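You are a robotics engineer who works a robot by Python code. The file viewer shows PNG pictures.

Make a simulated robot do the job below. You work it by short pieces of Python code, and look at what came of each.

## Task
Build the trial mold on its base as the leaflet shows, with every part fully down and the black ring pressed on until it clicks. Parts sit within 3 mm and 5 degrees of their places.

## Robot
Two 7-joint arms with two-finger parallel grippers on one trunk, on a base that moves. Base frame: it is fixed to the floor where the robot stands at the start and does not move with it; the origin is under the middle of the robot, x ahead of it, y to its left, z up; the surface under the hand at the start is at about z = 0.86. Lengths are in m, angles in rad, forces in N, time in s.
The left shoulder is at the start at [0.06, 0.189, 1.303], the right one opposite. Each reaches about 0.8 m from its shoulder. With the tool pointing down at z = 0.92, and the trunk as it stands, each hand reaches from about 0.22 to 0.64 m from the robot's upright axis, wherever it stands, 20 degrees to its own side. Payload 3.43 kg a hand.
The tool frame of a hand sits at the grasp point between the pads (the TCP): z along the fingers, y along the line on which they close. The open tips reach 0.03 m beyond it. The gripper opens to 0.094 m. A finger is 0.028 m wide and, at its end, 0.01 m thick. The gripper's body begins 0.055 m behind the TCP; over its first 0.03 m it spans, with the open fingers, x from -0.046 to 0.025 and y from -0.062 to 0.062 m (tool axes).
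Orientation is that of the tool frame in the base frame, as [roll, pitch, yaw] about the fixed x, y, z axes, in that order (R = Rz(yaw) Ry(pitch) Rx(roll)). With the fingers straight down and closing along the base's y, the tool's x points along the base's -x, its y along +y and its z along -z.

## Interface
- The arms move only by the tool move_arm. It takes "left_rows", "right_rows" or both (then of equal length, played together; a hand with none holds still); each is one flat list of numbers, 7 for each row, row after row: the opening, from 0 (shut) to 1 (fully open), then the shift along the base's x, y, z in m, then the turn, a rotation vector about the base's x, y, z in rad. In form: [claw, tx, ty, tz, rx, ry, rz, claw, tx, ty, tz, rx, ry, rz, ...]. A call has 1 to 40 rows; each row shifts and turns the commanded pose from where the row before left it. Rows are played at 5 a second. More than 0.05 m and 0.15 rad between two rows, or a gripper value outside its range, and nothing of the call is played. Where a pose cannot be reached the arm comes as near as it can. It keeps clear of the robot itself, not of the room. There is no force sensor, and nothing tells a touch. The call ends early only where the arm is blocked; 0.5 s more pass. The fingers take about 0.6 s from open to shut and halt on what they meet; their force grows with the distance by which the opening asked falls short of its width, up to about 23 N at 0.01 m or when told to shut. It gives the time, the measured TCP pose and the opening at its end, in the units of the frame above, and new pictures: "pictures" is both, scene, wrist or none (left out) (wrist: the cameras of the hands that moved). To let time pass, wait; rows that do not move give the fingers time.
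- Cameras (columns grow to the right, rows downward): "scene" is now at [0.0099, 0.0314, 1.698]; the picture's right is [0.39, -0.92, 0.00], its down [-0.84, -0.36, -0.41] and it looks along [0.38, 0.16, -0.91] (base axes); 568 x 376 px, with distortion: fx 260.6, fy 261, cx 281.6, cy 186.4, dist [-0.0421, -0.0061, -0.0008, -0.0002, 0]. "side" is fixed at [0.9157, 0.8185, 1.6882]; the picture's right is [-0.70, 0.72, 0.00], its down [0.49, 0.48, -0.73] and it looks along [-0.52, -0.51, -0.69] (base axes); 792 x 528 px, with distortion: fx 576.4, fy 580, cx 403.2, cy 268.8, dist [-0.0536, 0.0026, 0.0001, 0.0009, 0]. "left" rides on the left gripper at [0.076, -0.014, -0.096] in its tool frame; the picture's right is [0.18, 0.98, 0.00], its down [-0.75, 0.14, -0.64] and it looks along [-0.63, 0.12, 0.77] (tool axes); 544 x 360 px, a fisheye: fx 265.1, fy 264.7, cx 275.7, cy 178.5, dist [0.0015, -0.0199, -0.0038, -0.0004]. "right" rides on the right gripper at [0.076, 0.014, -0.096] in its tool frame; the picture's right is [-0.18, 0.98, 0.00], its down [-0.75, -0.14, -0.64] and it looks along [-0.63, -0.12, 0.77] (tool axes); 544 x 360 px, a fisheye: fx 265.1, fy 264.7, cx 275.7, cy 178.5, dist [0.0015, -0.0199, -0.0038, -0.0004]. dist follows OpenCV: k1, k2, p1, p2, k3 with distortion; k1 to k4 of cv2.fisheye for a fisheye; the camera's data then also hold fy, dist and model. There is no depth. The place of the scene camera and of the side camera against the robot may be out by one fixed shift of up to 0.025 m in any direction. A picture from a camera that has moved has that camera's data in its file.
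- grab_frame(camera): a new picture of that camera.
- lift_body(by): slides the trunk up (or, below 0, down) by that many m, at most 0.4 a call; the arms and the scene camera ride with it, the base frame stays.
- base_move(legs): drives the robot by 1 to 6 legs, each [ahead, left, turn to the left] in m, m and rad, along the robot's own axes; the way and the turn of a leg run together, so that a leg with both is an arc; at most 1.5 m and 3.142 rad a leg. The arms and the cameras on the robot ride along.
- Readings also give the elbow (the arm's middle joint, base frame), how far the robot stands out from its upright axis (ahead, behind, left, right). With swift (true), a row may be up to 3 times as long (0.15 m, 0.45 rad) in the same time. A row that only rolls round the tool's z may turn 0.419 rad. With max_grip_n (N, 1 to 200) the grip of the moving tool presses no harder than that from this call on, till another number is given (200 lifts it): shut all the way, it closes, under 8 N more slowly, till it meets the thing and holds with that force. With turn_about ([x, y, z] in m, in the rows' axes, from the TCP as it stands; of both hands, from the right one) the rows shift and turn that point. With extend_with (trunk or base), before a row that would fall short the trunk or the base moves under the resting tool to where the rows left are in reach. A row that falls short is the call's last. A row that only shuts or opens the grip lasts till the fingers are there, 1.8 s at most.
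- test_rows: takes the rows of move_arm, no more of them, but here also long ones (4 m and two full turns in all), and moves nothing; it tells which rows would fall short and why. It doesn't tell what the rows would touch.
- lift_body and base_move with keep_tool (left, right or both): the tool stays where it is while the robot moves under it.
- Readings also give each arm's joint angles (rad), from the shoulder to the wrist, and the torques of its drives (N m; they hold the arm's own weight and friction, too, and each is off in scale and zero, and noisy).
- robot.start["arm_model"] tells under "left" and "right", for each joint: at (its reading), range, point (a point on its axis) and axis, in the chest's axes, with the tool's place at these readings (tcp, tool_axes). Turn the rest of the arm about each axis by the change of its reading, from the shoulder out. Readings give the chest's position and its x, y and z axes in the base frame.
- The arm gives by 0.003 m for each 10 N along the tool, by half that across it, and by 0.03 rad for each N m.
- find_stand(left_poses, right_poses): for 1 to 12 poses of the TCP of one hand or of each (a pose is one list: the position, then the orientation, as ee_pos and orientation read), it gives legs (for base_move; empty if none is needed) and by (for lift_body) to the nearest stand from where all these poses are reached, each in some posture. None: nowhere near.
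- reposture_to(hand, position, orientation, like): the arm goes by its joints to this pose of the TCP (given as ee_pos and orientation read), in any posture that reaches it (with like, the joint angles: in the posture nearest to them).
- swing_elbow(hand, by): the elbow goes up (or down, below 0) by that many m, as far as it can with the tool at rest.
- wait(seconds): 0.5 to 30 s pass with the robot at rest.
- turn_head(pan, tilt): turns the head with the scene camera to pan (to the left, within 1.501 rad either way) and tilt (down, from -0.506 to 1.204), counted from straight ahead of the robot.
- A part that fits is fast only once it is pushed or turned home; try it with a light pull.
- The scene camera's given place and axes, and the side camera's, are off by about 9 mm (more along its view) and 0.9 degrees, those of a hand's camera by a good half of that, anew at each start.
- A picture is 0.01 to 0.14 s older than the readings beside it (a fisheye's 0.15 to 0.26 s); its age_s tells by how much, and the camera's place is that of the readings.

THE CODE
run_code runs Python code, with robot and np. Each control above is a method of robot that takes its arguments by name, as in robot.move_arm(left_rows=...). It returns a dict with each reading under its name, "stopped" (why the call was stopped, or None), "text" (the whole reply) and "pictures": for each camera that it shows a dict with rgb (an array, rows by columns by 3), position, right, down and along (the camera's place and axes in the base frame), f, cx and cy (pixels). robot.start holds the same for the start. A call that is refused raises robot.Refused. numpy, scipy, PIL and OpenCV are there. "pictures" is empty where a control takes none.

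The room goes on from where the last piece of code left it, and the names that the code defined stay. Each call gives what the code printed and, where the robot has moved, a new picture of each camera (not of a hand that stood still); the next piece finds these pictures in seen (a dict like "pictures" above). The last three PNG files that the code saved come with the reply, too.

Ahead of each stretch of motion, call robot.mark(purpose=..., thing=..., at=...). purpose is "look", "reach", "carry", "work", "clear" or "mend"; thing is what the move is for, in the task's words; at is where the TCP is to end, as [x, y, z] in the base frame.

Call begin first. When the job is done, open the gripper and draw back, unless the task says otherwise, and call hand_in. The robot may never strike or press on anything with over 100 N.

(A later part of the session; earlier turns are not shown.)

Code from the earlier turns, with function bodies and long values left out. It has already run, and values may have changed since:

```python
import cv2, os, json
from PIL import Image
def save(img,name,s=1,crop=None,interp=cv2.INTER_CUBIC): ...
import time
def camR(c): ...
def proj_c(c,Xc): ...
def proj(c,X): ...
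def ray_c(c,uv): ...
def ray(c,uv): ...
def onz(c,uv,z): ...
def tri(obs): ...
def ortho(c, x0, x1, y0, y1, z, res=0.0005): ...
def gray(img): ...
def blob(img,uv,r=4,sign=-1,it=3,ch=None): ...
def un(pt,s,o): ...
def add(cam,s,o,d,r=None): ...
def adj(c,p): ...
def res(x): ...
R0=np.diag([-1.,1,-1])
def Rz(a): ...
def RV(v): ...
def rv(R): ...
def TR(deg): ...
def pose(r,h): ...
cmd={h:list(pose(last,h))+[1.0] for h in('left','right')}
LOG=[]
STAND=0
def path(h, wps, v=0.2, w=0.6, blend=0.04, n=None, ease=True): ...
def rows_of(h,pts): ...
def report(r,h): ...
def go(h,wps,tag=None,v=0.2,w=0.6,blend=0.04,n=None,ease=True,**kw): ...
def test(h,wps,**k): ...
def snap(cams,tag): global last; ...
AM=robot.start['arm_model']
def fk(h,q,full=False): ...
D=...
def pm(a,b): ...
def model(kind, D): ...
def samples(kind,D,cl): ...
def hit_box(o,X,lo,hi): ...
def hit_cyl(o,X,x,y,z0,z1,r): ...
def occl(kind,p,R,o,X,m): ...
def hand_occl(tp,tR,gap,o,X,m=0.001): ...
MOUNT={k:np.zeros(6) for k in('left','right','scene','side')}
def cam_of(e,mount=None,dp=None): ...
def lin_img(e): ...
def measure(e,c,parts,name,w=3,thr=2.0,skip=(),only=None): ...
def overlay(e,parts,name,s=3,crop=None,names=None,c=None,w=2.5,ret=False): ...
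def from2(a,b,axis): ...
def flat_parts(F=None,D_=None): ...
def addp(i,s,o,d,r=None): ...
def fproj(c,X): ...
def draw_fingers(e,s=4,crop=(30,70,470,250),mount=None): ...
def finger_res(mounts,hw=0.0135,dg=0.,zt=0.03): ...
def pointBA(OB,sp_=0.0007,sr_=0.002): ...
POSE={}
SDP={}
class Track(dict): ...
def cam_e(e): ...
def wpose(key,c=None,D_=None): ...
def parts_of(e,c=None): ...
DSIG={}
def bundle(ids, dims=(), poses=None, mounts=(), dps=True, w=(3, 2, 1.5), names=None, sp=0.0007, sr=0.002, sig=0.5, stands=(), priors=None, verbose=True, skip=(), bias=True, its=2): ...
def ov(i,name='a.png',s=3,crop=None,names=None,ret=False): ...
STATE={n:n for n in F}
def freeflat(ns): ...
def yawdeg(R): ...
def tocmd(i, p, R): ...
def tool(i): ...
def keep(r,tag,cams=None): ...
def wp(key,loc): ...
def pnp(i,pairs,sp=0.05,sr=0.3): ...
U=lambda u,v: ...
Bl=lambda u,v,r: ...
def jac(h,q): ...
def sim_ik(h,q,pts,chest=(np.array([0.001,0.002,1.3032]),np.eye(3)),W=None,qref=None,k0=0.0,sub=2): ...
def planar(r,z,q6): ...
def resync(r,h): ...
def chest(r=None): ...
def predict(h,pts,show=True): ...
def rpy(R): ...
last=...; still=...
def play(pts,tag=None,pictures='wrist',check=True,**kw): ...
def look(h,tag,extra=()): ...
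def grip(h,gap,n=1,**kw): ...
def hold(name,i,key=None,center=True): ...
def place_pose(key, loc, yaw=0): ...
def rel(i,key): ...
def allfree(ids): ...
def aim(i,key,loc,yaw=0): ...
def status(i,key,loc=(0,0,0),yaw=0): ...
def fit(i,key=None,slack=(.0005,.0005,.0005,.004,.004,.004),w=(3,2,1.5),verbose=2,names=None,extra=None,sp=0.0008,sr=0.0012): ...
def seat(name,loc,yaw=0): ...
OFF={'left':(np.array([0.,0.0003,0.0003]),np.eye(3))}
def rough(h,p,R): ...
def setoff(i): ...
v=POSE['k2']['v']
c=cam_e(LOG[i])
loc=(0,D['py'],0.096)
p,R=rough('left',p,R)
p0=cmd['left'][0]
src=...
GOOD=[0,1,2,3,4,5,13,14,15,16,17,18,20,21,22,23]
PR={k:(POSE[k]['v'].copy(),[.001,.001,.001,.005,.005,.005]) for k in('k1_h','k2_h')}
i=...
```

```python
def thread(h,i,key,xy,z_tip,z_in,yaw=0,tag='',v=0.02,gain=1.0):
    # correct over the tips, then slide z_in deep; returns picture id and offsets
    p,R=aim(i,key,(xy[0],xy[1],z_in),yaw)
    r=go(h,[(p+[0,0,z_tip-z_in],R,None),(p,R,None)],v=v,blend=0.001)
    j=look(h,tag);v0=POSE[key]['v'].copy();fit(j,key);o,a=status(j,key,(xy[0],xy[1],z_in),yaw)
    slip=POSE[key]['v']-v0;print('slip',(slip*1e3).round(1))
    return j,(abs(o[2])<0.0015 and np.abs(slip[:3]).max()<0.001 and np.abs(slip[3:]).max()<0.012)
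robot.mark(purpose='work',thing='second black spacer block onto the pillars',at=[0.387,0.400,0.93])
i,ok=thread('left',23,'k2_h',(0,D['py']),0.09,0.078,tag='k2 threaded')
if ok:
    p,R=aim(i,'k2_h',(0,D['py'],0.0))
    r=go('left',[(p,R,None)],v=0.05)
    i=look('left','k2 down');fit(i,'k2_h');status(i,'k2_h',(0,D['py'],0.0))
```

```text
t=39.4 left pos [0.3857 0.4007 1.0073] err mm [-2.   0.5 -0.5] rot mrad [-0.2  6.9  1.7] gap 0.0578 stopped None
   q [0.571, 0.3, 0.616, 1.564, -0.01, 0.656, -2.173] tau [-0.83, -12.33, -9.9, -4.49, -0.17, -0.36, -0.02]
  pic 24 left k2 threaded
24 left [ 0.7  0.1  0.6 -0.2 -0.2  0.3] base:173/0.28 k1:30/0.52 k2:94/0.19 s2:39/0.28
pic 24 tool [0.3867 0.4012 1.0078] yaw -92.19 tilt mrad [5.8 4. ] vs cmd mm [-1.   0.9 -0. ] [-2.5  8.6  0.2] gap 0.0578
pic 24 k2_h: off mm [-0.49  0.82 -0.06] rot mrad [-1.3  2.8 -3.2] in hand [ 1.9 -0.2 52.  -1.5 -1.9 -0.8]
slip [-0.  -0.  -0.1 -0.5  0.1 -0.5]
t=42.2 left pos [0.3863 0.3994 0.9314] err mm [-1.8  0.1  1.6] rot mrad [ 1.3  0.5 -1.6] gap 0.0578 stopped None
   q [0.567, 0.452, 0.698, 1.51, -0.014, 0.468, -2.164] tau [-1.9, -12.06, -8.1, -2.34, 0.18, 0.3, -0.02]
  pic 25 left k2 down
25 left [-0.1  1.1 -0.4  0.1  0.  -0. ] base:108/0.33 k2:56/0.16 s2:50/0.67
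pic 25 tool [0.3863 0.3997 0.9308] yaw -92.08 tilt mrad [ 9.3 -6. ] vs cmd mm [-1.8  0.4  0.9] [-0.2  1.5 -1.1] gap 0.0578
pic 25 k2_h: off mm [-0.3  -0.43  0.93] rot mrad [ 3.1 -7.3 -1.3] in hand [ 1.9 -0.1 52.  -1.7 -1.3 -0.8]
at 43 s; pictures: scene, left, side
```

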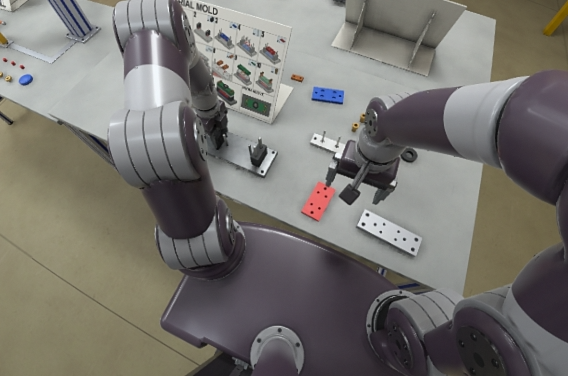

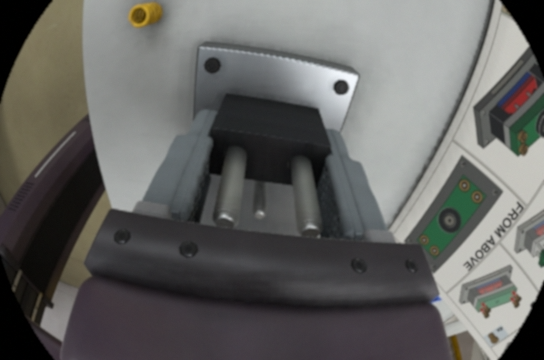

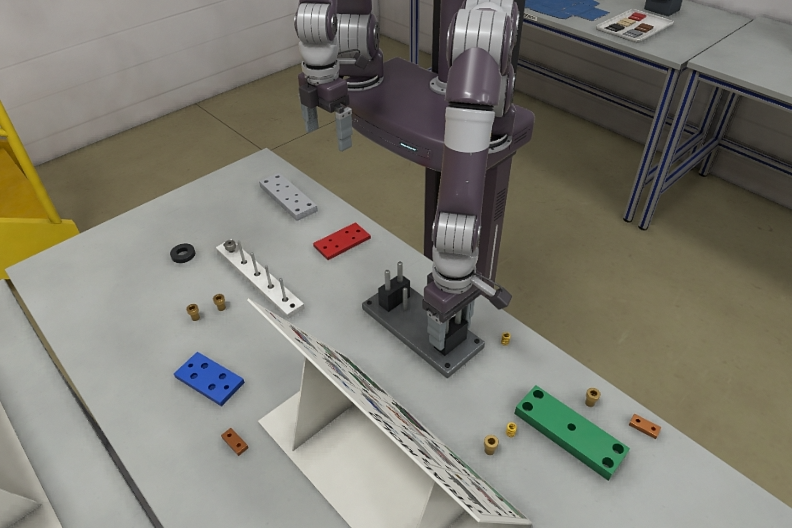

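```python
robot.mark(purpose='clear',thing='second black spacer block',at=[0.37,0.40,1.06])
r=grip('left',0.076);seat('k2',(0,D['py'],0))
p0=cmd['left'][0]
r=go('left',[(p0+[0,0,0.085],None,None),(np.array([0.365,0.40,1.06]),TR(-92),None)],v=0.16)
i=look('left','after k2')
def band(r_,z):
    ok=[]
    for q6 in np.arange(0.0,0.96,0.05):
        q,_,cst=planar(r_,z,q6)
        if cst<1e-8 and -0.27<q[0]<2.6 and 0.05<q[1]<1.6 and 0.1<q[2]<2.5: ok.append(q6)
    return '%.2f-%.2f'%(min(ok),max(ok)) if ok else '   --    '
rs=[0.22,0.25,0.28,0.32,0.38,0.44,0.48,0.50,0.52,0.54]
print('      ',rs)
for z in(-0.42,-0.36,-0.30,-0.25,-0.2,-0.15,-0.1): print(z,' '.join(band(r_,z) for r_ in rs))
print(POSE['blue']['v'],POSE['o1']['v'])
```

```text
t=43.3 left pos [0.387  0.3986 0.9311] err mm [-1.1 -0.7  1.3] rot mrad [ 1.3  1.5 -3.6] gap 0.0758 stopped None
   q [0.567, 0.454, 0.698, 1.51, -0.012, 0.468, -2.164] tau [-1.12, -12.51, -9.32, -3.11, 0.16, 0.03, -0.1]
t=45.6 left pos [0.3641 0.3995 1.0596] err mm [-0.9 -0.5 -0.4] rot mrad [-3.   0.7 -2.9] gap 0.0758 stopped None
   q [0.606, 0.143, 0.578, 1.642, 0.002, 0.778, -2.217] tau [-1.63, -10.11, -9.43, -4.23, 0.15, 0.06, 0.02]
  pic 26 left after k2
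       [0.22, 0.25, 0.28, 0.32, 0.38, 0.44, 0.48, 0.5, 0.52, 0.54]
-0.42    --     0.00-0.05 0.00-0.15 0.00-0.30 0.15-0.60 0.35-0.75 0.55-0.80 0.65-0.85 0.75-0.95 0.90-0.95
-0.36 0.00-0.05 0.00-0.15 0.00-0.25 0.00-0.40 0.20-0.60 0.40-0.80 0.55-0.90 0.65-0.95 0.75-0.95 0.85-0.95
-0.3 0.00-0.20 0.00-0.30 0.00-0.40 0.10-0.50 0.30-0.70 0.50-0.95 0.60-0.95 0.70-0.95 0.80-0.95 0.90-0.95
-0.25 0.00-0.25 0.00-0.35 0.10-0.50 0.20-0.60 0.40-0.80 0.55-0.95 0.70-0.95 0.75-0.95 0.85-0.95 0.95-0.95
-0.2 0.15-0.35 0.20-0.45 0.25-0.55 0.35-0.70 0.50-0.90 0.65-0.95 0.80-0.95 0.85-0.95 0.95-0.95    --    
-0.15 0.35-0.45 0.40-0.55 0.45-0.60 0.50-0.75 0.65-0.95 0.80-0.95 0.90-0.95 0.95-0.95    --        --    
-0.1 0.60-0.60 0.60-0.70 0.65-0.75 0.70-0.85 0.80-0.95 0.95-0.95    --        --        --        --    
[0.7319 0.1412 0.     0.     0.     0.2222] [0.7706 0.2775 0.     0.     0.     1.5852]
at 46 s; pictures: scene, left, side
```

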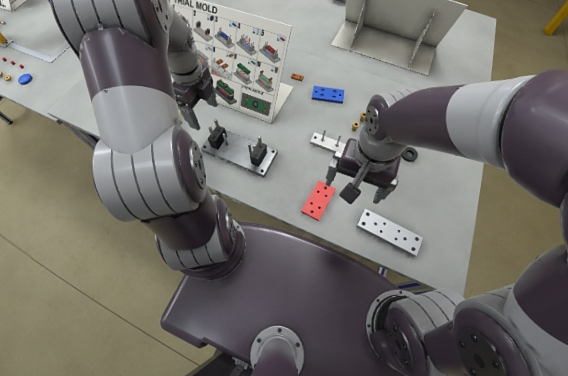

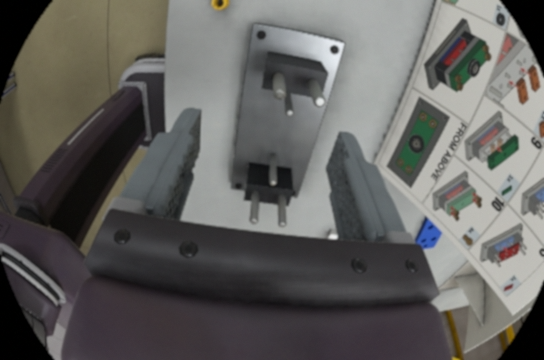

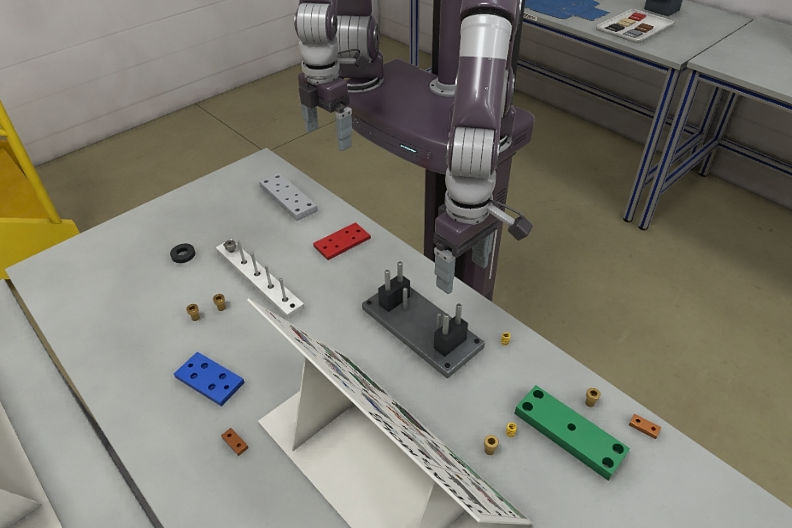

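```python
def stand_for(sh,head,h='right'):
    a=np.radians(head);return np.array(sh)-(Rz(a)@[0.06,-0.189 if h=='right' else 0.189,0])[:2]
def simseq(h,stand,head,cz,q0,seq,labels=None):
    a=np.radians(head);ch=(np.array([*stand,cz]),Rz(a));q=np.array(q0,float);p,R=fk(h,q);sv=cmd[h]
    cmd[h]=[ch[1]@p+ch[0],ch[1]@R,1.];rg=np.array(AM[h]['range'])
    try:
        for w_ in seq:
            pts=path(h,[(np.array(w_[1],float),TR(w_[2]) if np.isscalar(w_[2]) else w_[2],None)],v=0.1);Q=sim_ik(h,q,pts,ch);q=Q[-1];cmd[h]=list(pts[-1])
            er=np.linalg.norm(ch[1]@fk(h,q)[0]+ch[0]-pts[-1][0])
            print(f'{w_[0]:10s}',q.round(2),'J6 %.2f..%.2f'%(Q[:,5].min(),Q[:,5].max()),'margin %.2f'%np.minimum(Q-rg[:,0],rg[:,1]-Q).min(),'err %.4f'%er)
    finally: cmd[h]=sv
    return q
seq=[('via',(0.55,0.13,1.03),70),('hover',(0.715,0.138,0.96),102.7),('blue',(0.732,0.141,0.892),102.7),('lift',(0.725,0.14,0.95),102.7),('via',(0.55,0.2,1.02),95),('mold',(0.384,0.329,1.02),87.7),('down',(0.384,0.329,0.91),87.7),
 ('up',(0.384,0.329,1.02),87.7),('e4',(0.524,0.092,1.0),87.7),('e4',(0.524,0.092,0.94),87.7),('e1',(0.517,-0.059,0.94),87.7)]
for sh,hd in(((0.24,0.01),20),):
    st=stand_for(sh,hd);print(st)
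    simseq('right',st,hd,1.185,last['right_joint angles'],seq)
    q0=np.array(last['right_joint angles']);q,_,_=planar(0.2755,-0.075,0.78);print(q)
```

```text
[0.119  0.1671]
via        [-0.02  0.32  0.26  2.03 -0.    0.54 -0.85] J6 0.54..0.73 margin 0.23 err 0.0000
hover      [ 0.08  0.91  0.11  1.34 -0.    0.77 -1.53] J6 0.54..0.77 margin 0.19 err 0.0000
blue       [ 0.09  1.12  0.11  1.19 -0.    0.73 -1.53] J6 0.73..0.77 margin 0.19 err 0.0000
lift       [ 0.08  0.97  0.1   1.28 -0.    0.79 -1.53] J6 0.73..0.79 margin 0.17 err 0.0000
via        [-0.2   0.42  0.25  1.91 -0.    0.57 -1.1 ] J6 0.57..0.77 margin 0.19 err 0.0000
mold       [-0.8   0.38  0.26  1.96 -0.    0.54 -0.38] J6 0.52..0.57 margin 0.39 err 0.0000
down       [-0.8   0.64  0.38  1.86 -0.    0.26 -0.38] J6 0.26..0.52 margin 0.44 err 0.0000
up         [-0.8   0.38  0.26  1.96 -0.    0.54 -0.38] J6 0.28..0.54 margin 0.42 err 0.0000
e4         [ 0.06  0.29  0.35  2.14 -0.    0.37 -1.24] J6 0.36..0.53 margin 0.39 err 0.0000
e4         [ 0.06  0.44  0.43  2.08 -0.01  0.19 -1.24] J6 0.19..0.35 margin 0.43 err 0.0000
e1         [ 0.59  0.42  0.44  2.12 -0.01  0.16 -1.76] J6 0.15..0.18 margin 0.43 err 0.0000
[-0.14  0.46  2.04]
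at 46 s; pictures: none, as the robot has not moved
```

```python
def like_for(h,p,psi,q6,stand=None,head=None,cz=None):
    if stand is None:
        cp,cR=chest();head=np.degrees(np.arctan2(cR[1,0],cR[0,0]))
    else: cp=np.array([*stand,cz])
    l=Rz(np.radians(head)).T@(np.array(p)-cp)-[0.0594,0.189 if h=='left' else -0.189,0];r_=np.hypot(l[0],l[1]);a=np.arctan2(l[1],l[0]);ps=np.radians(psi-head)
    q,_,c=planar(r_,l[2],q6);assert c<1e-7,(r_,l[2],band(r_,l[2]))
    return np.r_[a,q,0,q6,-a+ps] if h=='left' else np.r_[-a,q,0,q6,a-ps]
st=stand_for((0.24,0.01),20)
for q6 in(0.7,0.74):
    ql=like_for('right',(0.55,0.13,1.03),70,q6,st,20,1.185);print(ql)
    simseq('right',st,20,1.185,ql,seq[1:])
q0=np.array(last['right_joint angles'])
for t in np.linspace(0,1,6): print(Rz(np.radians(20))@fk('right',q0+(ql-q0)*t)[0]+[*st,1.185])
```

```text
[-0.0202 -0.07    0.95    1.57    0.      0.7    -0.8524]
hover      [ 0.08  0.67  0.69  0.9  -0.    0.89 -1.53] J6 0.70..0.89 margin 0.07 err 0.0000
blue       [ 0.09  0.91  0.64  0.75 -0.    0.84 -1.53] J6 0.84..0.88 margin 0.08 err 0.0000
lift       [ 0.08  0.74  0.66  0.85 -0.    0.9  -1.53] J6 0.85..0.90 margin 0.06 err 0.0000
via        [-0.2   0.05  0.93  1.43 -0.    0.73 -1.1 ] J6 0.73..0.89 margin 0.07 err 0.0000
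mold       [-0.8  -0.    0.95  1.48 -0.    0.71 -0.38] J6 0.69..0.73 margin 0.23 err 0.0000
down       [-0.8   0.25  1.08  1.36 -0.    0.45 -0.38] J6 0.45..0.69 margin 0.27 err 0.0000
up         [-0.8  -0.    0.95  1.48 -0.    0.71 -0.38] J6 0.47..0.71 margin 0.25 err 0.0000
e4         [ 0.06 -0.16  1.06  1.67 -0.    0.57 -1.24] J6 0.57..0.70 margin 0.12 err 0.0000
e4         [ 0.06 -0.01  1.15  1.59 -0.    0.41 -1.24] J6 0.41..0.55 margin 0.17 err 0.0000
e1         [ 0.59 -0.05  1.17  1.63 -0.    0.39 -1.77] J6 0.38..0.41 margin 0.25 err 0.0000
[-0.0202 -0.14    1.06    1.48    0.      0.74   -0.8524]
hover      [ 0.08  0.64  0.77  0.81 -0.    0.91 -1.53] J6 0.74..0.91 margin 0.05 err 0.0000
blue       [ 0.09  0.89  0.71  0.67 -0.    0.87 -1.53] J6 0.87..0.91 margin 0.05 err 0.0000
lift       [ 0.08  0.71  0.74  0.76 -0.    0.93 -1.53] J6 0.87..0.93 margin 0.03 err 0.0000
via        [-0.2  -0.01  1.05  1.34 -0.    0.77 -1.1 ] J6 0.77..0.92 margin 0.04 err 0.0000
mold       [-0.8  -0.06  1.07  1.39 -0.    0.75 -0.38] J6 0.73..0.76 margin 0.20 err 0.0000
down       [-0.8   0.19  1.2   1.26 -0.    0.5  -0.38] J6 0.50..0.73 margin 0.23 err 0.0000
up         [-0.8  -0.06  1.07  1.39 -0.    0.75 -0.38] J6 0.51..0.75 margin 0.21 err 0.0000
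e4         [ 0.06 -0.24  1.17  1.59 -0.    0.62 -1.24] J6 0.62..0.74 margin 0.04 err 0.0000
e4         [ 0.06 -0.09  1.27  1.5  -0.    0.46 -1.24] J6 0.46..0.60 margin 0.09 err 0.0000
e1         [ 0.59 -0.13  1.29  1.55 -0.    0.44 -1.77] J6 0.43..0.46 margin 0.17 err 0.0000
[0.3954 0.2352 1.1126]
[0.4321 0.2271 1.1017]
[0.4675 0.2121 1.0877]
[0.5002 0.1903 1.0709]
[0.5285 0.1624 1.0516]
[0.5511 0.1291 1.0303]
at 46 s; pictures: none, as the robot has not moved
```

```python
def drive(st,head):
    global last,STAND
    cp,cR=chest();x,y,a=last['robot x, y, heading'];d=(Rz(-a)@np.r_[np.array(st)-[x,y],0])[:2];th=np.radians(head)-a
    V=np.eye(2) if abs(th)<1e-4 else np.array([[np.sin(th),-(1-np.cos(th))],[1-np.cos(th),np.sin(th)]])/th
    l=np.linalg.solve(V,d);before={h:pose(last,h) for h in cmd}
    last=robot.base_move(legs=[[float(l[0]),float(l[1]),float(th)]]);STAND+=1
    x2,y2,a2=last['robot x, y, heading'];print('now',last['robot x, y, heading'],last['stopped'],last['time'])
    Q=Rz(a2-a)
    for h in cmd: cmd[h]=[Q@(cmd[h][0]-[x,y,0])+[x2,y2,0],Q@cmd[h][1],cmd[h][2]];report(last,h)
    print(last['chest position'],last['chest axes'][0])
cmd['right'][0]=np.array([0.2855,-0.028,1.108]);cmd['right'][1]=R0.copy()
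robot.mark(purpose='reach',thing='blue plate',at=[0.732,0.141,0.892])
drive(st,20)
still();ids=snap(['right','left'],'stand B')
sd=bundle(ids,stands=[1],w=(8,5,3,2,1.5),verbose=2,sp=0.0008,sr=0.001);tool(ids[0]);tool(ids[1])
ov(ids[0],'a.png',2.5,(0,0,544,260))
```

```text
now [0.1108, 0.1654, 0.352] None 48.2
t=48.2 left pos [0.318  0.6654 1.0592] err mm [ 7.4  2.3 -0.8] rot mrad [-0.8 -0.7 -7.9] gap 0.0758 stopped None
t=48.2 right pos [0.39   0.2375 1.1082] err mm [5.2 3.4 0.2] rot mrad [-5.   0.3 -6.4] gap 0.0941 stopped None
[0.1122, 0.1692, 1.1805] [0.9394, 0.3429, -0.0017]
  pic 27 right stand B
  pic 28 left stand B
27 right [ 0.5 -0.8  1.4  2.4  0.2  0.2] base:292/0.31 k1:87/0.33 k2:78/0.49 red:97/0.09 blue:34/0.28 gray:9/0.42 green:201/0.16 o2:35/0.25 rack:98/0.43 ring:60/0.17 u1:33/0.17 u3:57/0.15 u4:80/0.16 s1:60/0.47 s2:60/0.40 e1:33/0.19 e2:35/0.09 e3:34/0.15 e4:13/0.16 spr:44/0.31
28 left [-0.5  0.8  0.4  0.3  0.1 -0.5] base:47/0.47 green:187/0.20 o2:31/0.41 u4:68/0.65 s1:8/1.48 s2:58/0.51
stand 1 [-0.9032 -0.4408 -0.3523]
pic 27 tool [0.3883 0.2367 1.1077] yaw 20.02 tilt mrad [-2.3  1.9] vs cmd mm [ 3.5  2.6 -0.3] [-2.3  1.9 -5.5] gap 0.0941
pic 28 tool [0.3159 0.6651 1.0605] yaw -72.17 tilt mrad [-3.7 -0.2] vs cmd mm [5.3 2.  0.5] [-3.7 -0.2 -8.9] gap 0.0758
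at 49 s; pictures: scene, right, left, side, a.png
```

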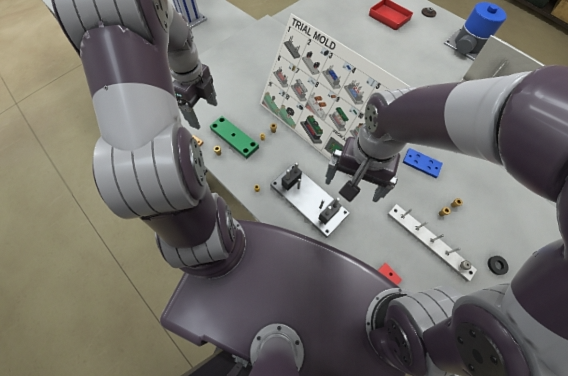

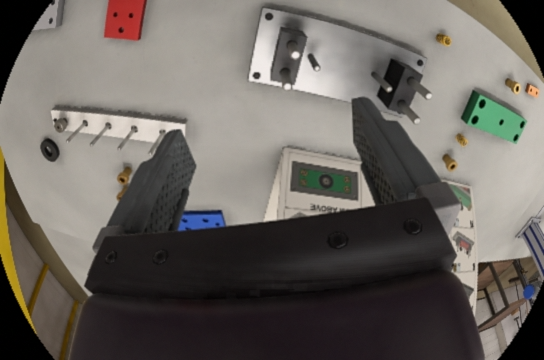

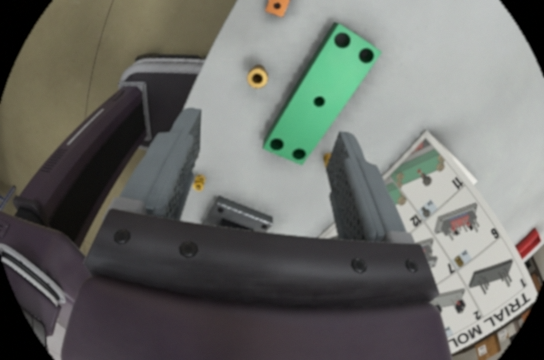

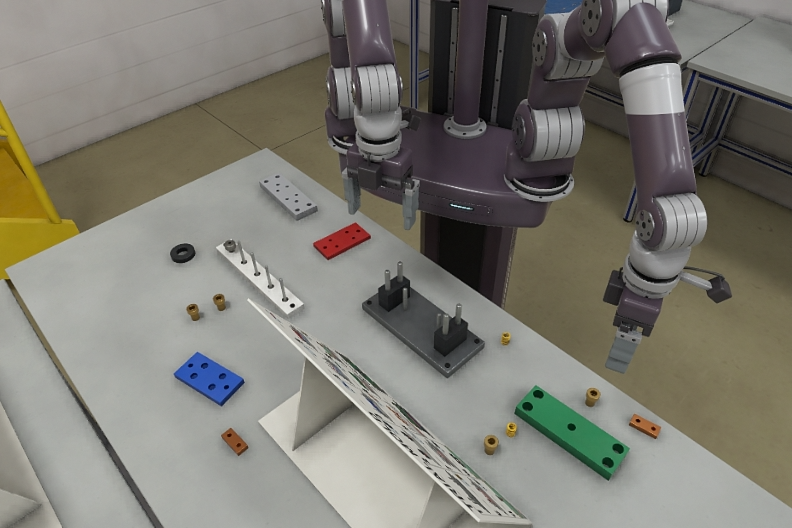

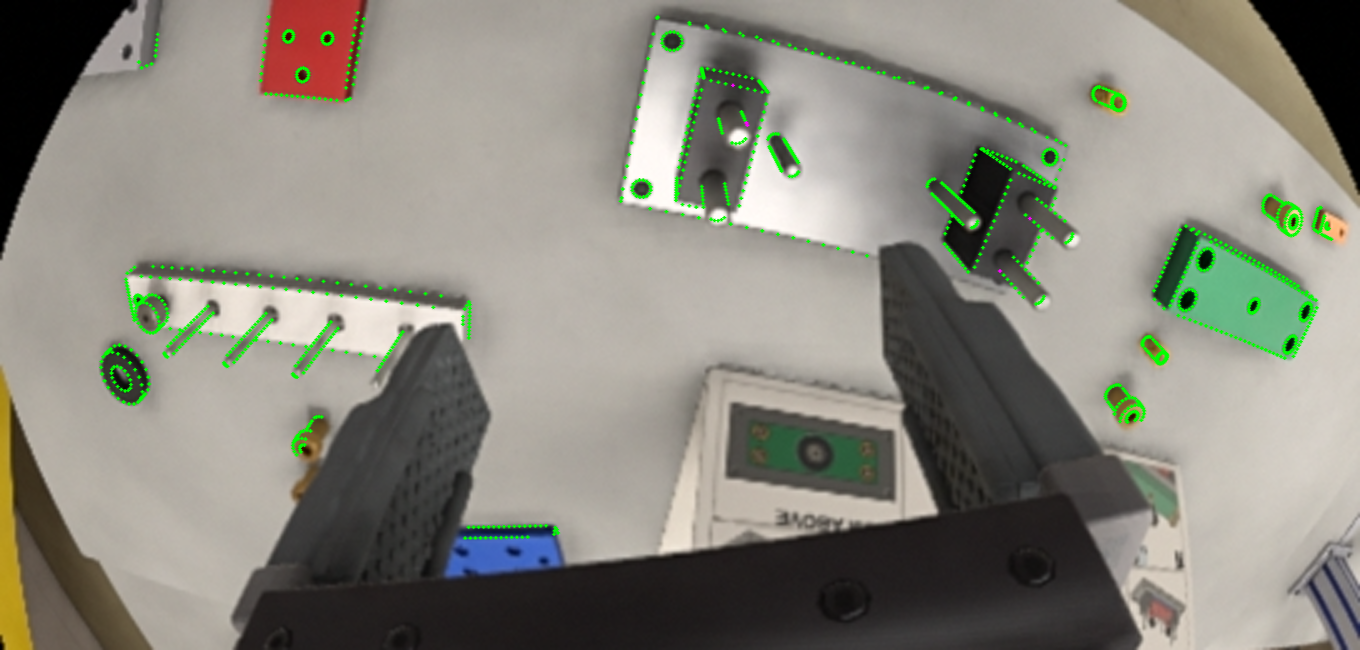

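```python
def sync_to(i):
    e=LOG[i];c=cam_e(e);h=e['cam'];cmd[h]=[c['tp'].copy(),c['tR'].copy(),cmd[h][2]];e['cmd']=[np.copy(a) for a in cmd[h]];OFF[h]=(np.zeros(3),np.eye(3))
sync_to(27);sync_to(28)
save(seen['scene']['rgb'],'b.png',7,(255,5,425,175))
pt=np.array([0.55,0.13,1.03]);ql=like_for('right',pt,70,0.70);print(ql)
last=robot.reposture_to(hand='right',position=list(map(float,pt)),orientation=rpy(TR(70)),like=list(map(float,ql)))
cmd['right']=[pt,TR(70),1.0];report(last,'right');print(last['right_joint angles'])
i=look('right','over rack');fit(i,w=(4,2,1.5))
v=POSE['blue']['v'];psi=np.degrees(v[5])+90
r=go('right',[(np.array([0.66,0.135,0.975]),TR(psi),0.078),(np.array([v[0],v[1],0.935]),TR(psi),0.078)],v=0.16,blend=0.05)
j=look('right','hover blue');fit(j,w=(4,2,1.5))
ov(i,'a.png',2.5,(0,0,544,260))
```

```text
[-0.014  -0.02    0.86    1.6     0.      0.7    -0.8578]
t=51.3 right pos [0.5495 0.1296 1.0311] err mm [-0.5 -0.4  1.1] rot mrad [-2.1  0.1  1.9] gap 0.0941 stopped None
[-0.017, 0.293, 0.284, 1.99, -0.003, 0.572, -0.853]
  pic 29 right over rack
29 right [ 0.2  0.  -0.2  0.3  0.1  1.2] base:134/0.51 k1:88/0.31 blue:96/0.14 o1:14/0.20 rack:43/0.60 u1:73/0.41 u2:76/0.30 e4:32/0.72
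pic 29 tool [0.5489 0.1303 1.0299] yaw 70.14 tilt mrad [-1.9 -0. ] vs cmd mm [-1.1  0.3 -0.1] [-1.9 -0.   2.5] gap 0.0941
t=54.3 right pos [0.7323 0.1403 0.9346] err mm [ 0.4 -0.9 -0.4] rot mrad [-1.5  2.3  2.6] gap 0.0789 stopped None
   q [0.091, 1.021, 0.12, 1.182, -0.002, 0.822, -1.534] tau [-0.04, -18.69, -14.72, -5.96, -0.04, -0.05, -0.02]
  pic 30 right hover blue
30 right [ 0.4 -0.6 -0.6 -0.2  0.5  0.5] base:63/0.35 k1:42/0.19 blue:193/0.30 o1:9/0.81 rack:50/0.78 e4:18/0.12
pic 30 tool [0.7319 0.141  0.9355] yaw 102.76 tilt mrad [-1.2  2.1] vs cmd mm [ 0.  -0.2  0.5] [-1.2  2.1  0.5] gap 0.0789
at 55 s; pictures: scene, right, side, b.png, a.png
```

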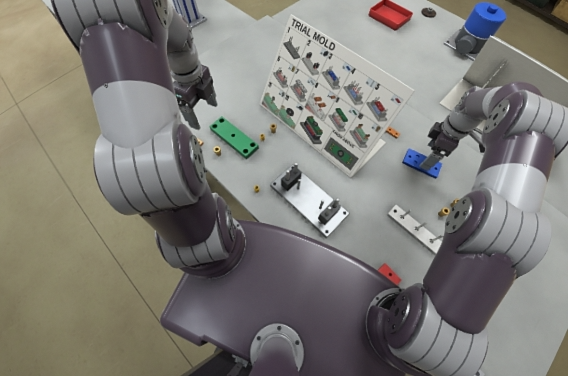

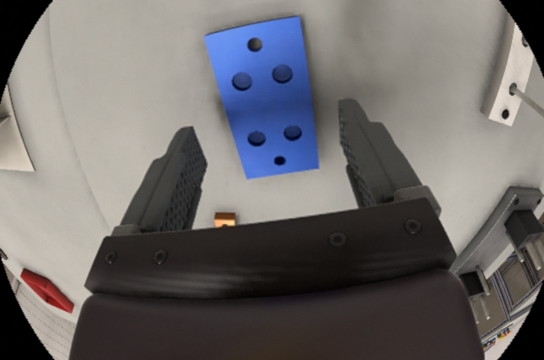

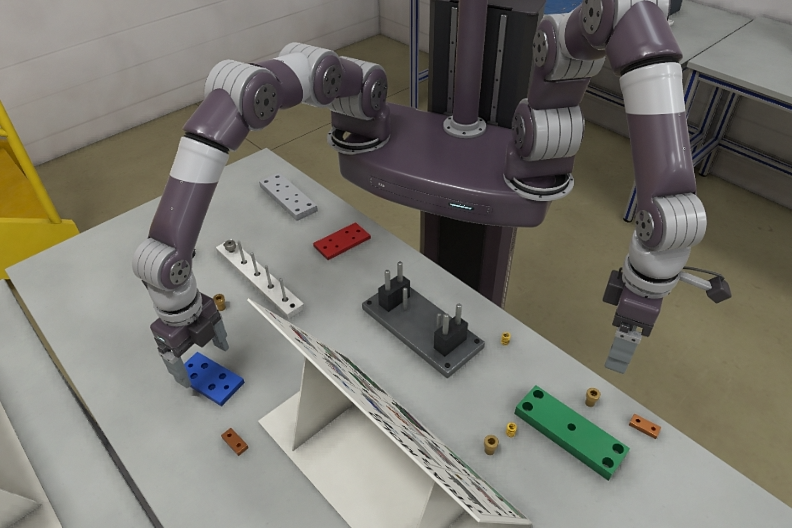

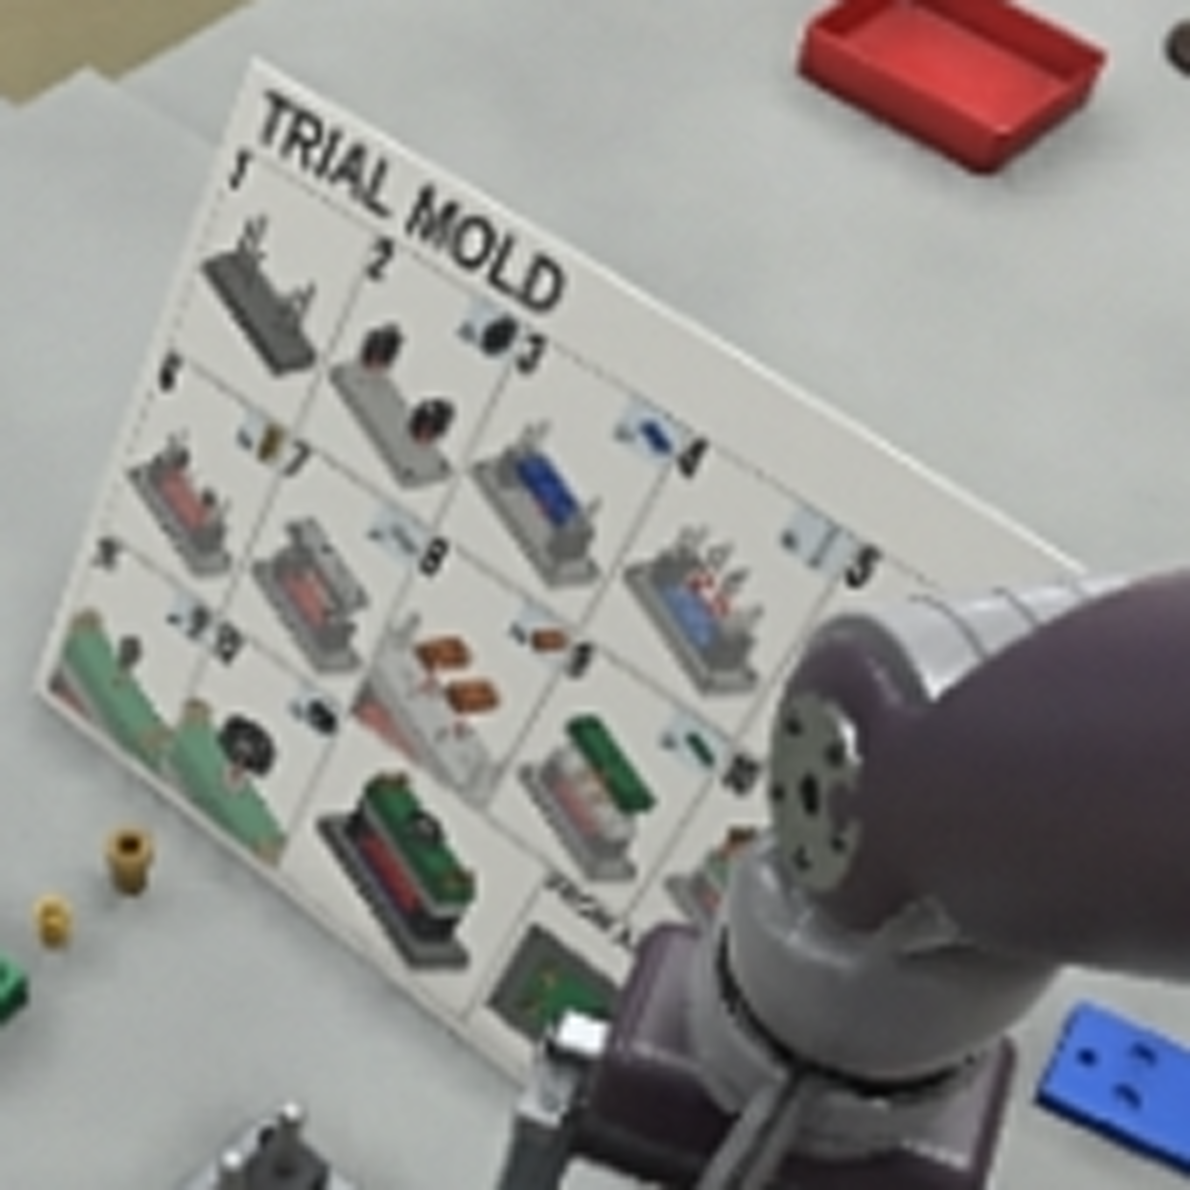

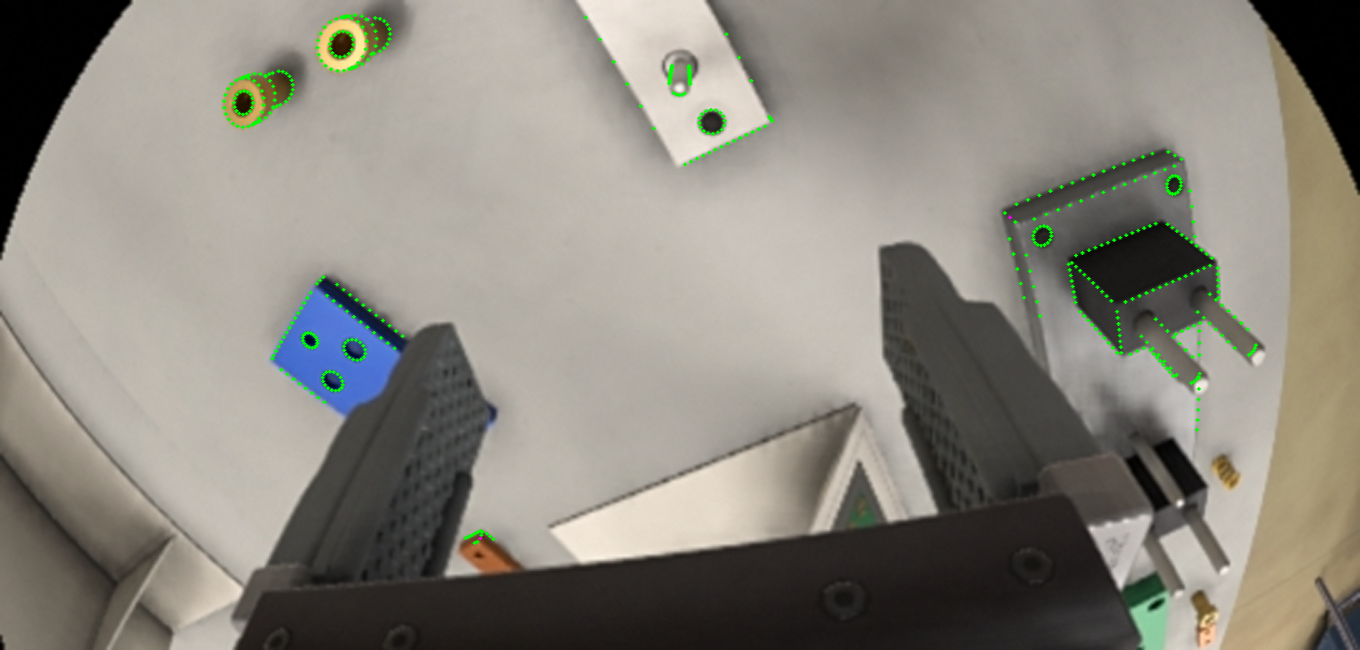

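```python
def crop(i,c,r,s,g=1.0):
    x0=int(max(0,c[0]-r));y0=int(max(0,c[1]-r));im=LOG[i]['rgb'][y0:y0+2*r,x0:x0+2*r]
    im=np.pad(im,((0,2*r-im.shape[0]),(0,2*r-im.shape[1]),(0,0)))
    return cv2.resize(np.clip(255*(im/255.)**g,0,255).astype(np.uint8),None,fx=s,fy=s,interpolation=cv2.INTER_CUBIC)
ims=[crop(29,(480,140),30,7),crop(29,(275,32),30,7),crop(27,(293,62),30,7),crop(25,(147,30),30,7),crop(30,(514,100),30,7),crop(27,(70,130),30,7)]
Image.fromarray(np.vstack([np.hstack(ims[:3]),np.hstack(ims[3:])])).save('a.png')
save(LOG[30]['rgb'],'b.png',5,(190,5,340,190))
```

```text
at 55 s; pictures: a.png, b.png
```

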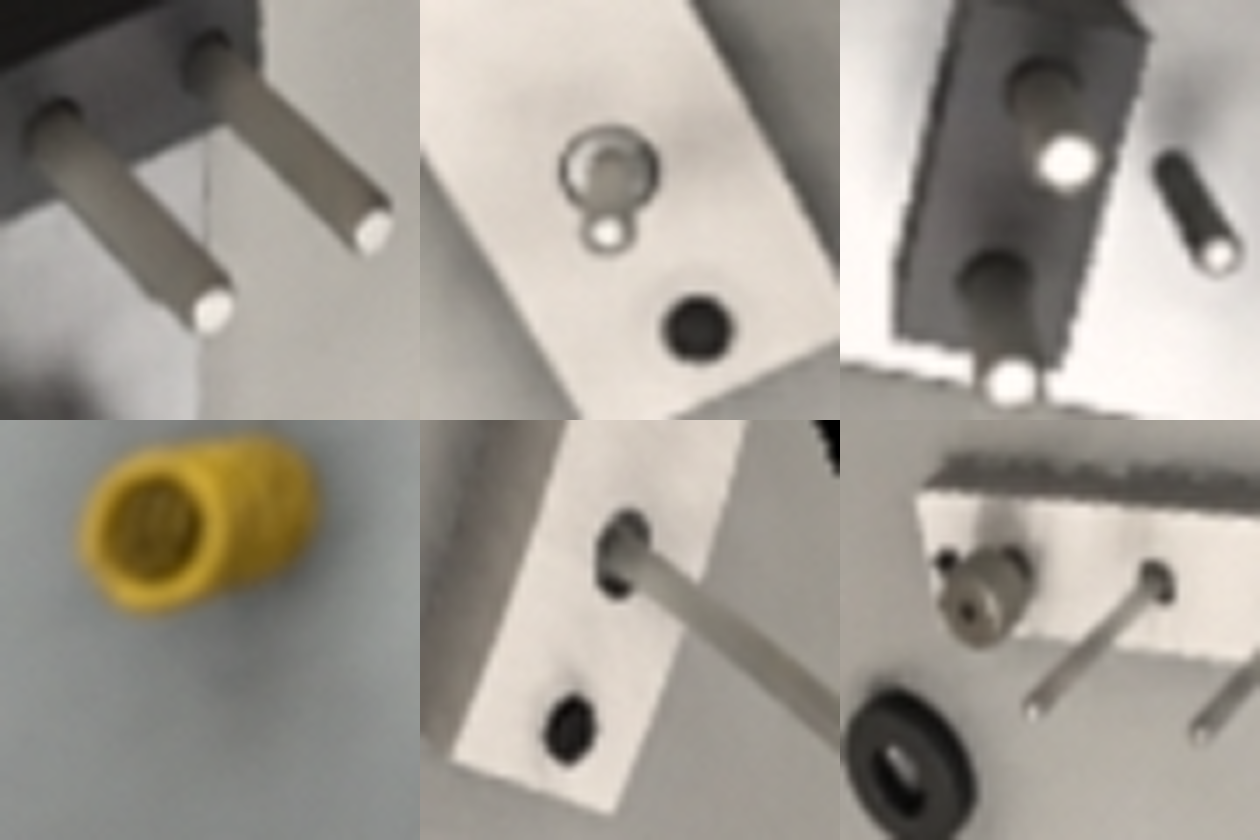

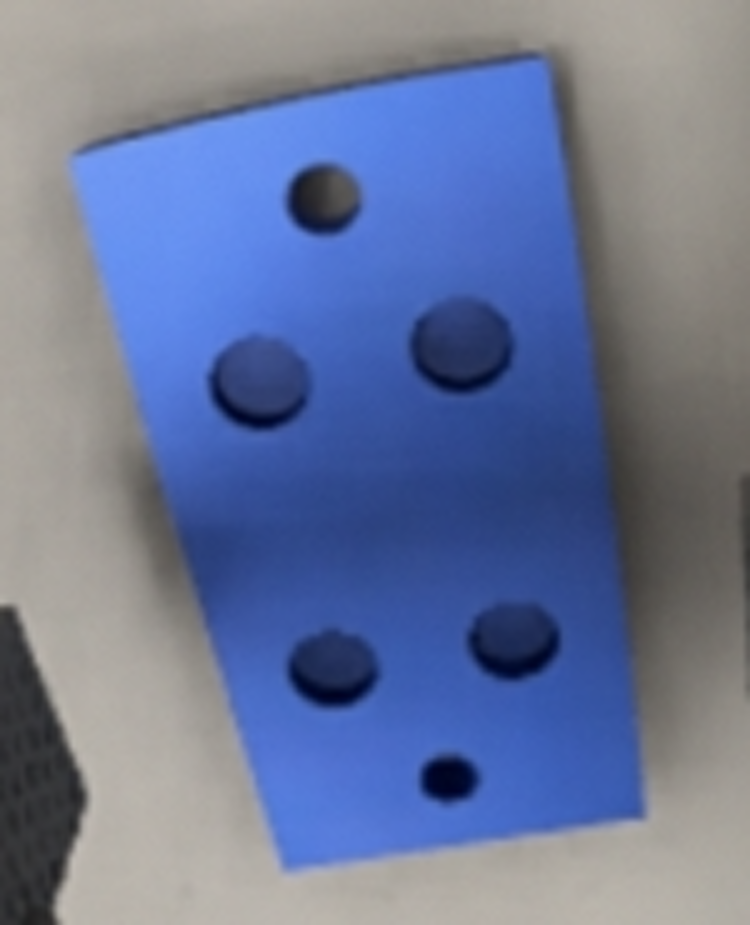

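```python
src=src.replace("for x,y in pm(0,D['gy'])]\n    elif kind=='block':","for x,y in pm(0,D['gy'])]\n        C+=[(x,y,D['ph'],D['pt']) for x,y in pm(D['px'],D['py'])]+[(x,y,D['gh'],D['gt']) for x,y in pm(0,D['gy'])]\n    elif kind=='block':")
src=src.replace("(0,0,0,D['hh'],D['hr'],1)]","(0,0,0,D['hh'],D['hr'],1)];C=[(0,0,D['eh'],D['et'])]")
src=src.replace("circ(x,y,z1-0.0006,r*0.8,a0+np.pi+np.linspace(-.7,.7,5),'tip');","")
src=src.replace("(x+r*np.cos(a),y+r*np.sin(a),z1),16 if top==2","(x+r*np.cos(a),y+r*np.sin(a),z1-(0.003 if top==2 else 0)),16 if top==2")
src=src.replace("z1+min(m,0.0005) if t!=2 else z1-0.0007","z1+min(m,0.0005) if t!=2 else z1-0.002")
src=src.replace("for x,y in pm(0,D['Tcy'])]","for x,y in pm(0,D['Tcy'])]")
exec(src[src.index('def model'):src.index('def hand_occl')])
D.update(ph=0.088,pt=0.0034,gt=0.0026,gh=0.0545,et=0.0019,pz=0.011,hh=0.004,eh=0.060,hr=0.0055,sr=0.0072,si=0.0046,sh=0.0215)
DSIG.update(pz=(0.011,0.0002),hh=(0.004,0.0002),hr=(0.0055,0.0001),nz=(0.0045,0.0002))
GOOD=[0,1,2,3,4,13,14,15,16,17,18,20,21,22,23,24,25,26,27,28,29,30]
def globalfit(ids,w=(2,1.5),dims=None,stands=(),extra=None,mounts=None):
    fr=allfree(ids);fr.update(extra or {})
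    PR={k:(POSE[k]['v'].copy(),[.001,.001,.001,.005,.005,.005]) for k in fr if POSE[k]['mode']=='held'}
    PR.update({k:(POSE[k].get('v0',POSE[k]['v']).copy(),[.0003,.0003,.0003,.003,.003,.005]) for k in fr if POSE[k]['mode']=='mold'})
    return bundle(ids,dims=list(D) if dims is None else dims,poses=fr,mounts=list(MOUNT) if mounts is None else mounts,w=w,verbose=1,sp=0.0008,sr=0.0009,priors=PR,stands=stands)
for k in('k1_m','k2_m'): POSE[k]['v0']=POSE[k]['v'].copy()
SDP[1][:]=0
t0=time.time()
sd=globalfit(GOOD,w=(2.5,2,1.5),extra={'k1_m':[0,1,5],'k2_m':[0,1,5]})
print(time.time()-t0,sd[('M','right')]*1e3,POSE['k1_m']['v']*1e3,POSE['k2_m']['v']*1e3)
tool(30);ov(29,'a.png',5,(370,50,544,200))
```

```text
0 scene [ 0.  -0.   0.   0.  -0.1 -0. ] 0.2
1 right [ 0.6  0.7 -0.4 -0.6 -0.   0.1] 0.19
2 left [-0.9  0.2  0.3 -0.4  0.1  0.2] 0.3
3 side [ 0. -0.  0. -0. -0. -0.] 0.15
4 left [ 0.9 -0.2 -0.9 -0.5  0.1  0. ] 0.24
13 left [ 0.9  0.2  0.   0.3 -0.5  0.2] 0.15
14 right [-0.2 -0.7  0.3  0.1  0.3 -0.1] 0.15
15 left [-0.4  1.3 -1.7 -0.  -0.9 -0.5] 0.16
16 left [-0.3  0.1 -0.7 -0.  -0.1  0.2] 0.17
17 left [ 0.7 -0.1  1.  -0.4 -0.7 -0.3] 0.18
18 left [-0.1 -1.1  0.  -0.   0.4  0.5] 0.14
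20 left [ 0.3 -0.3 -0.2 -0.1 -0.4 -0.4] 0.18
21 left [ 0.2 -0.3  0.5 -0.1 -0.4  0.8] 0.15
22 left [-0.1 -0.7  0.9  0.6  1.4 -0.5] 0.23
23 left [ 0.4 -0.5 -0.4 -0.1 -0.2  0. ] 0.25
24 left [ 0.8  0.2  0.6 -0.2 -0.2  0.3] 0.28
25 left [-0.2  1.4 -0.3  0.1  0.1  0. ] 0.37
26 left [-0.1  1.2  0.9  0.5 -0.1 -0.5] 0.34
27 right [-0.3 -1.   1.3  1.4  0.1 -0.4] 0.18
28 left [-1.   0.3  0.2  0.2  0.2 -0.1] 0.39
29 right [-0.6 -0.3 -0.5 -0.1 -0.6  0.7] 0.29
30 right [-0.5 -0.7 -1.  -0.2 -0.1 -0.1] 0.29
zt=859.34(0.36) bx=48.76(0.20) by=113.66(0.25) bh=18.51(0.16) cx=39.00(0.02) cy=104.00(0.02) cr=4.81(0.04) px=16.00(0.02) py=74.00(0.02) pr=4.96(0.03) ph=89.23(0.15) gy=44.00(0.02) gr=4.02(0.04) gh=54.51(0.17) ex=13.00(0.02) ey=22.00(0.02) kx=28.82(0.04) ky=13.86(0.04) kh=44.08(0.13) kr=5.38(0.03) Rx=29.08(0.10) Ry=56.86(0.11) Rh=9.32(0.19) Rg=4.12(0.09) Re=3.43(0.07) Bx=29.05(0.07) By=56.96(0.09) Bh=11.50(0.17) Bg=4.38(0.06) Be=6.20(0.05) Cx=28.85(0.13) Cy=87.84(0.19) Ch=17.22(0.32) Cp=5.00(0.09) Cg=4.09(0.12) Ce=3.43(0.09) Gx=28.95(0.10) Gy=87.99(0.14) Gh=20.99(0.22) Gp=8.35(0.07) Gc=6.17(0.14) ox=23.04(0.17) oy=9.99(0.15) oh=8.76(0.29) orr=3.40(0.11) Tx=20.55(0.27) Ty=135.41(0.28) Th=14.91(0.23) Tc=4.84(0.07) Tcy=124.97(0.19) Tr=6.00(3.00) er=3.08(0.06) eh=58.44(0.32) hr=5.50(0.10) hh=4.00(0.20) ur=8.00(0.10) uR=10.82(0.08) uh=28.96(0.18) uf=9.16(0.53) ui=5.28(0.07) sr=6.98(0.08) si=4.77(0.08) sh=20.34(0.25) rR=25.71(0.22) ri=12.20(0.28) rh=10.76(0.41) nr=7.06(3.00) nR=11.98(0.19) nh=29.20(0.53) nf=11.36(1.53) pz=10.99(0.20) nz=4.50(0.20) pt=2.90(0.06) gt=2.23(0.05) et=1.18(0.09)
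left [ 3.42  1.2  -2.06  4.04  6.07  4.02] [0.23]
right [ 3.01  3.88  1.18  2.71 12.75  2.97] [0.09]
scene [ 9.11 -3.36 -8.39 14.59  1.48  0.89] [0.03]
side [-6.78 -8.33 -1.11 -1.52 -4.68  7.28] [0.02]
71.24378728866577 [ 0.2303  0.2421  0.4018  0.8327  0.8009  0.8336 17.4364] [ -0.4424 -74.3542   0.       0.       0.      -0.45  ] [-0.6396 73.3504  0.      0.      0.      0.0078]
pic 30 tool [0.732  0.1415 0.9351] yaw 102.75 tilt mrad [-1.2  1.6] vs cmd mm [0.2 0.3 0.1] [-1.2  1.6  0.3] gap 0.0789
at 55 s; pictures: a.png
```

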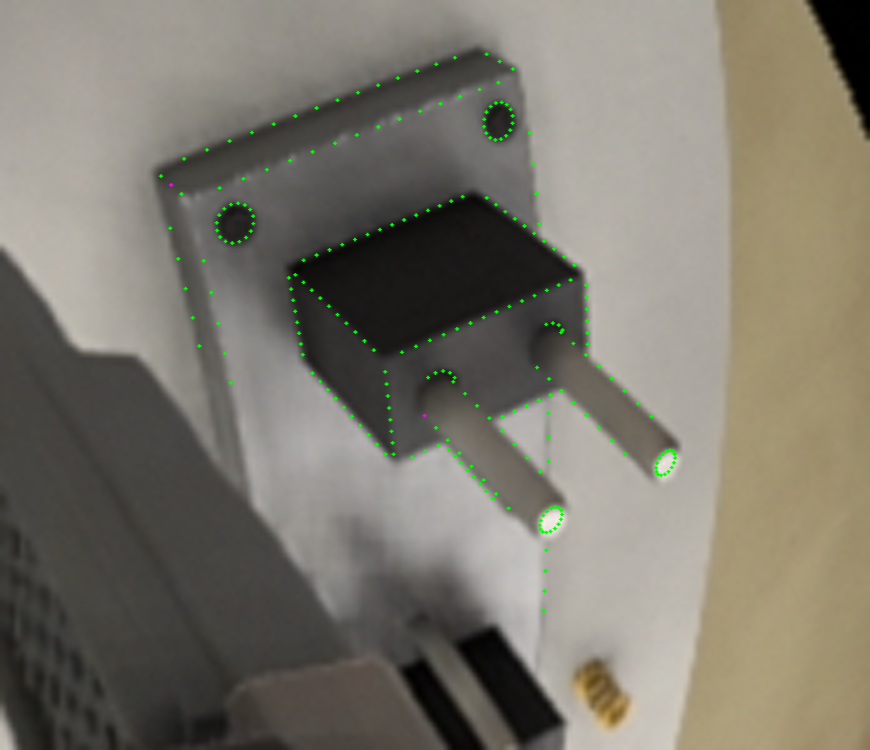

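```python
v=POSE['blue']['v'];psi=np.degrees(v[5])+90
p,R=tocmd(30,(v[0],v[1],D['zt']+0.0322),TR(psi))
r=go('right',[(p,R,0.074)],v=0.07)
i=look('right','at blue open');fit(i,extra={'blue':[0,1,5]})
c=cam_e(LOG[i]);o=c['tR'].T@(wp('blue',(0,0,0))-c['tp']);print('plate bottom in tool',o)
assert 0.0305<o[2]<0.0345 and abs(o[1])<0.003
r=grip('right',0);hold('blue',i);setoff(i)
j=look('right','blue gripped');fit(j,'blue_h',slack=(.001,.001,.0005,.003,.003,.01));print(POSE['blue_h']['v']*1e3)
```

```text
t=56.3 right pos [0.7327 0.1412 0.8905] err mm [ 0.9  0.1 -0.9] rot mrad [-2.3  1.9  3.5] gap 0.0747 stopped None
   q [0.091, 1.11, 0.141, 1.133, 0.0, 0.756, -1.534] tau [0.09, -19.43, -13.81, -5.02, -0.03, -0.13, -0.05]
  pic 31 right at blue open
31 right [ 0.2  0.2 -0.6 -0.2 -0.2 -0. ] base:29/0.57 k1:16/0.10 blue:176/0.20 rack:38/0.92
pic 31 tool [0.7315 0.1413 0.8913] yaw 102.76 tilt mrad [-0.7  2.4] vs cmd mm [-0.3  0.2 -0.1] [-1.9  3.9  1.4] gap 0.0747
plate bottom in tool [ 0.0002 -0.0006  0.032 ]
t=57.7 right pos [0.7325 0.141  0.8906] err mm [ 0.7 -0.1 -0.8] rot mrad [-2.3  1.9  3.5] gap 0.0576 stopped None
   q [0.091, 1.11, 0.141, 1.133, -0.002, 0.757, -1.536] tau [-0.2, -18.87, -14.0, -5.05, 0.19, -0.45, 0.0]
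blue_h [0.0002 0.     0.032 ]
  pic 32 right blue gripped
32 right [ 0.4  0.3 -0.5  0.1 -0.2 -0.1] base:29/0.49 k1:16/0.19 blue:160/0.22 rack:36/0.86
pic 32 tool [0.7317 0.1412 0.8916] yaw 102.75 tilt mrad [-1.   1.8] vs cmd mm [-0.1  0.1  0.2] [-2.2  3.4  1.2] gap 0.0576
[ 0.1891 -0.115  32.0764  0.038  -1.0653 -0.9531]
at 58 s; pictures: scene, right, side
```

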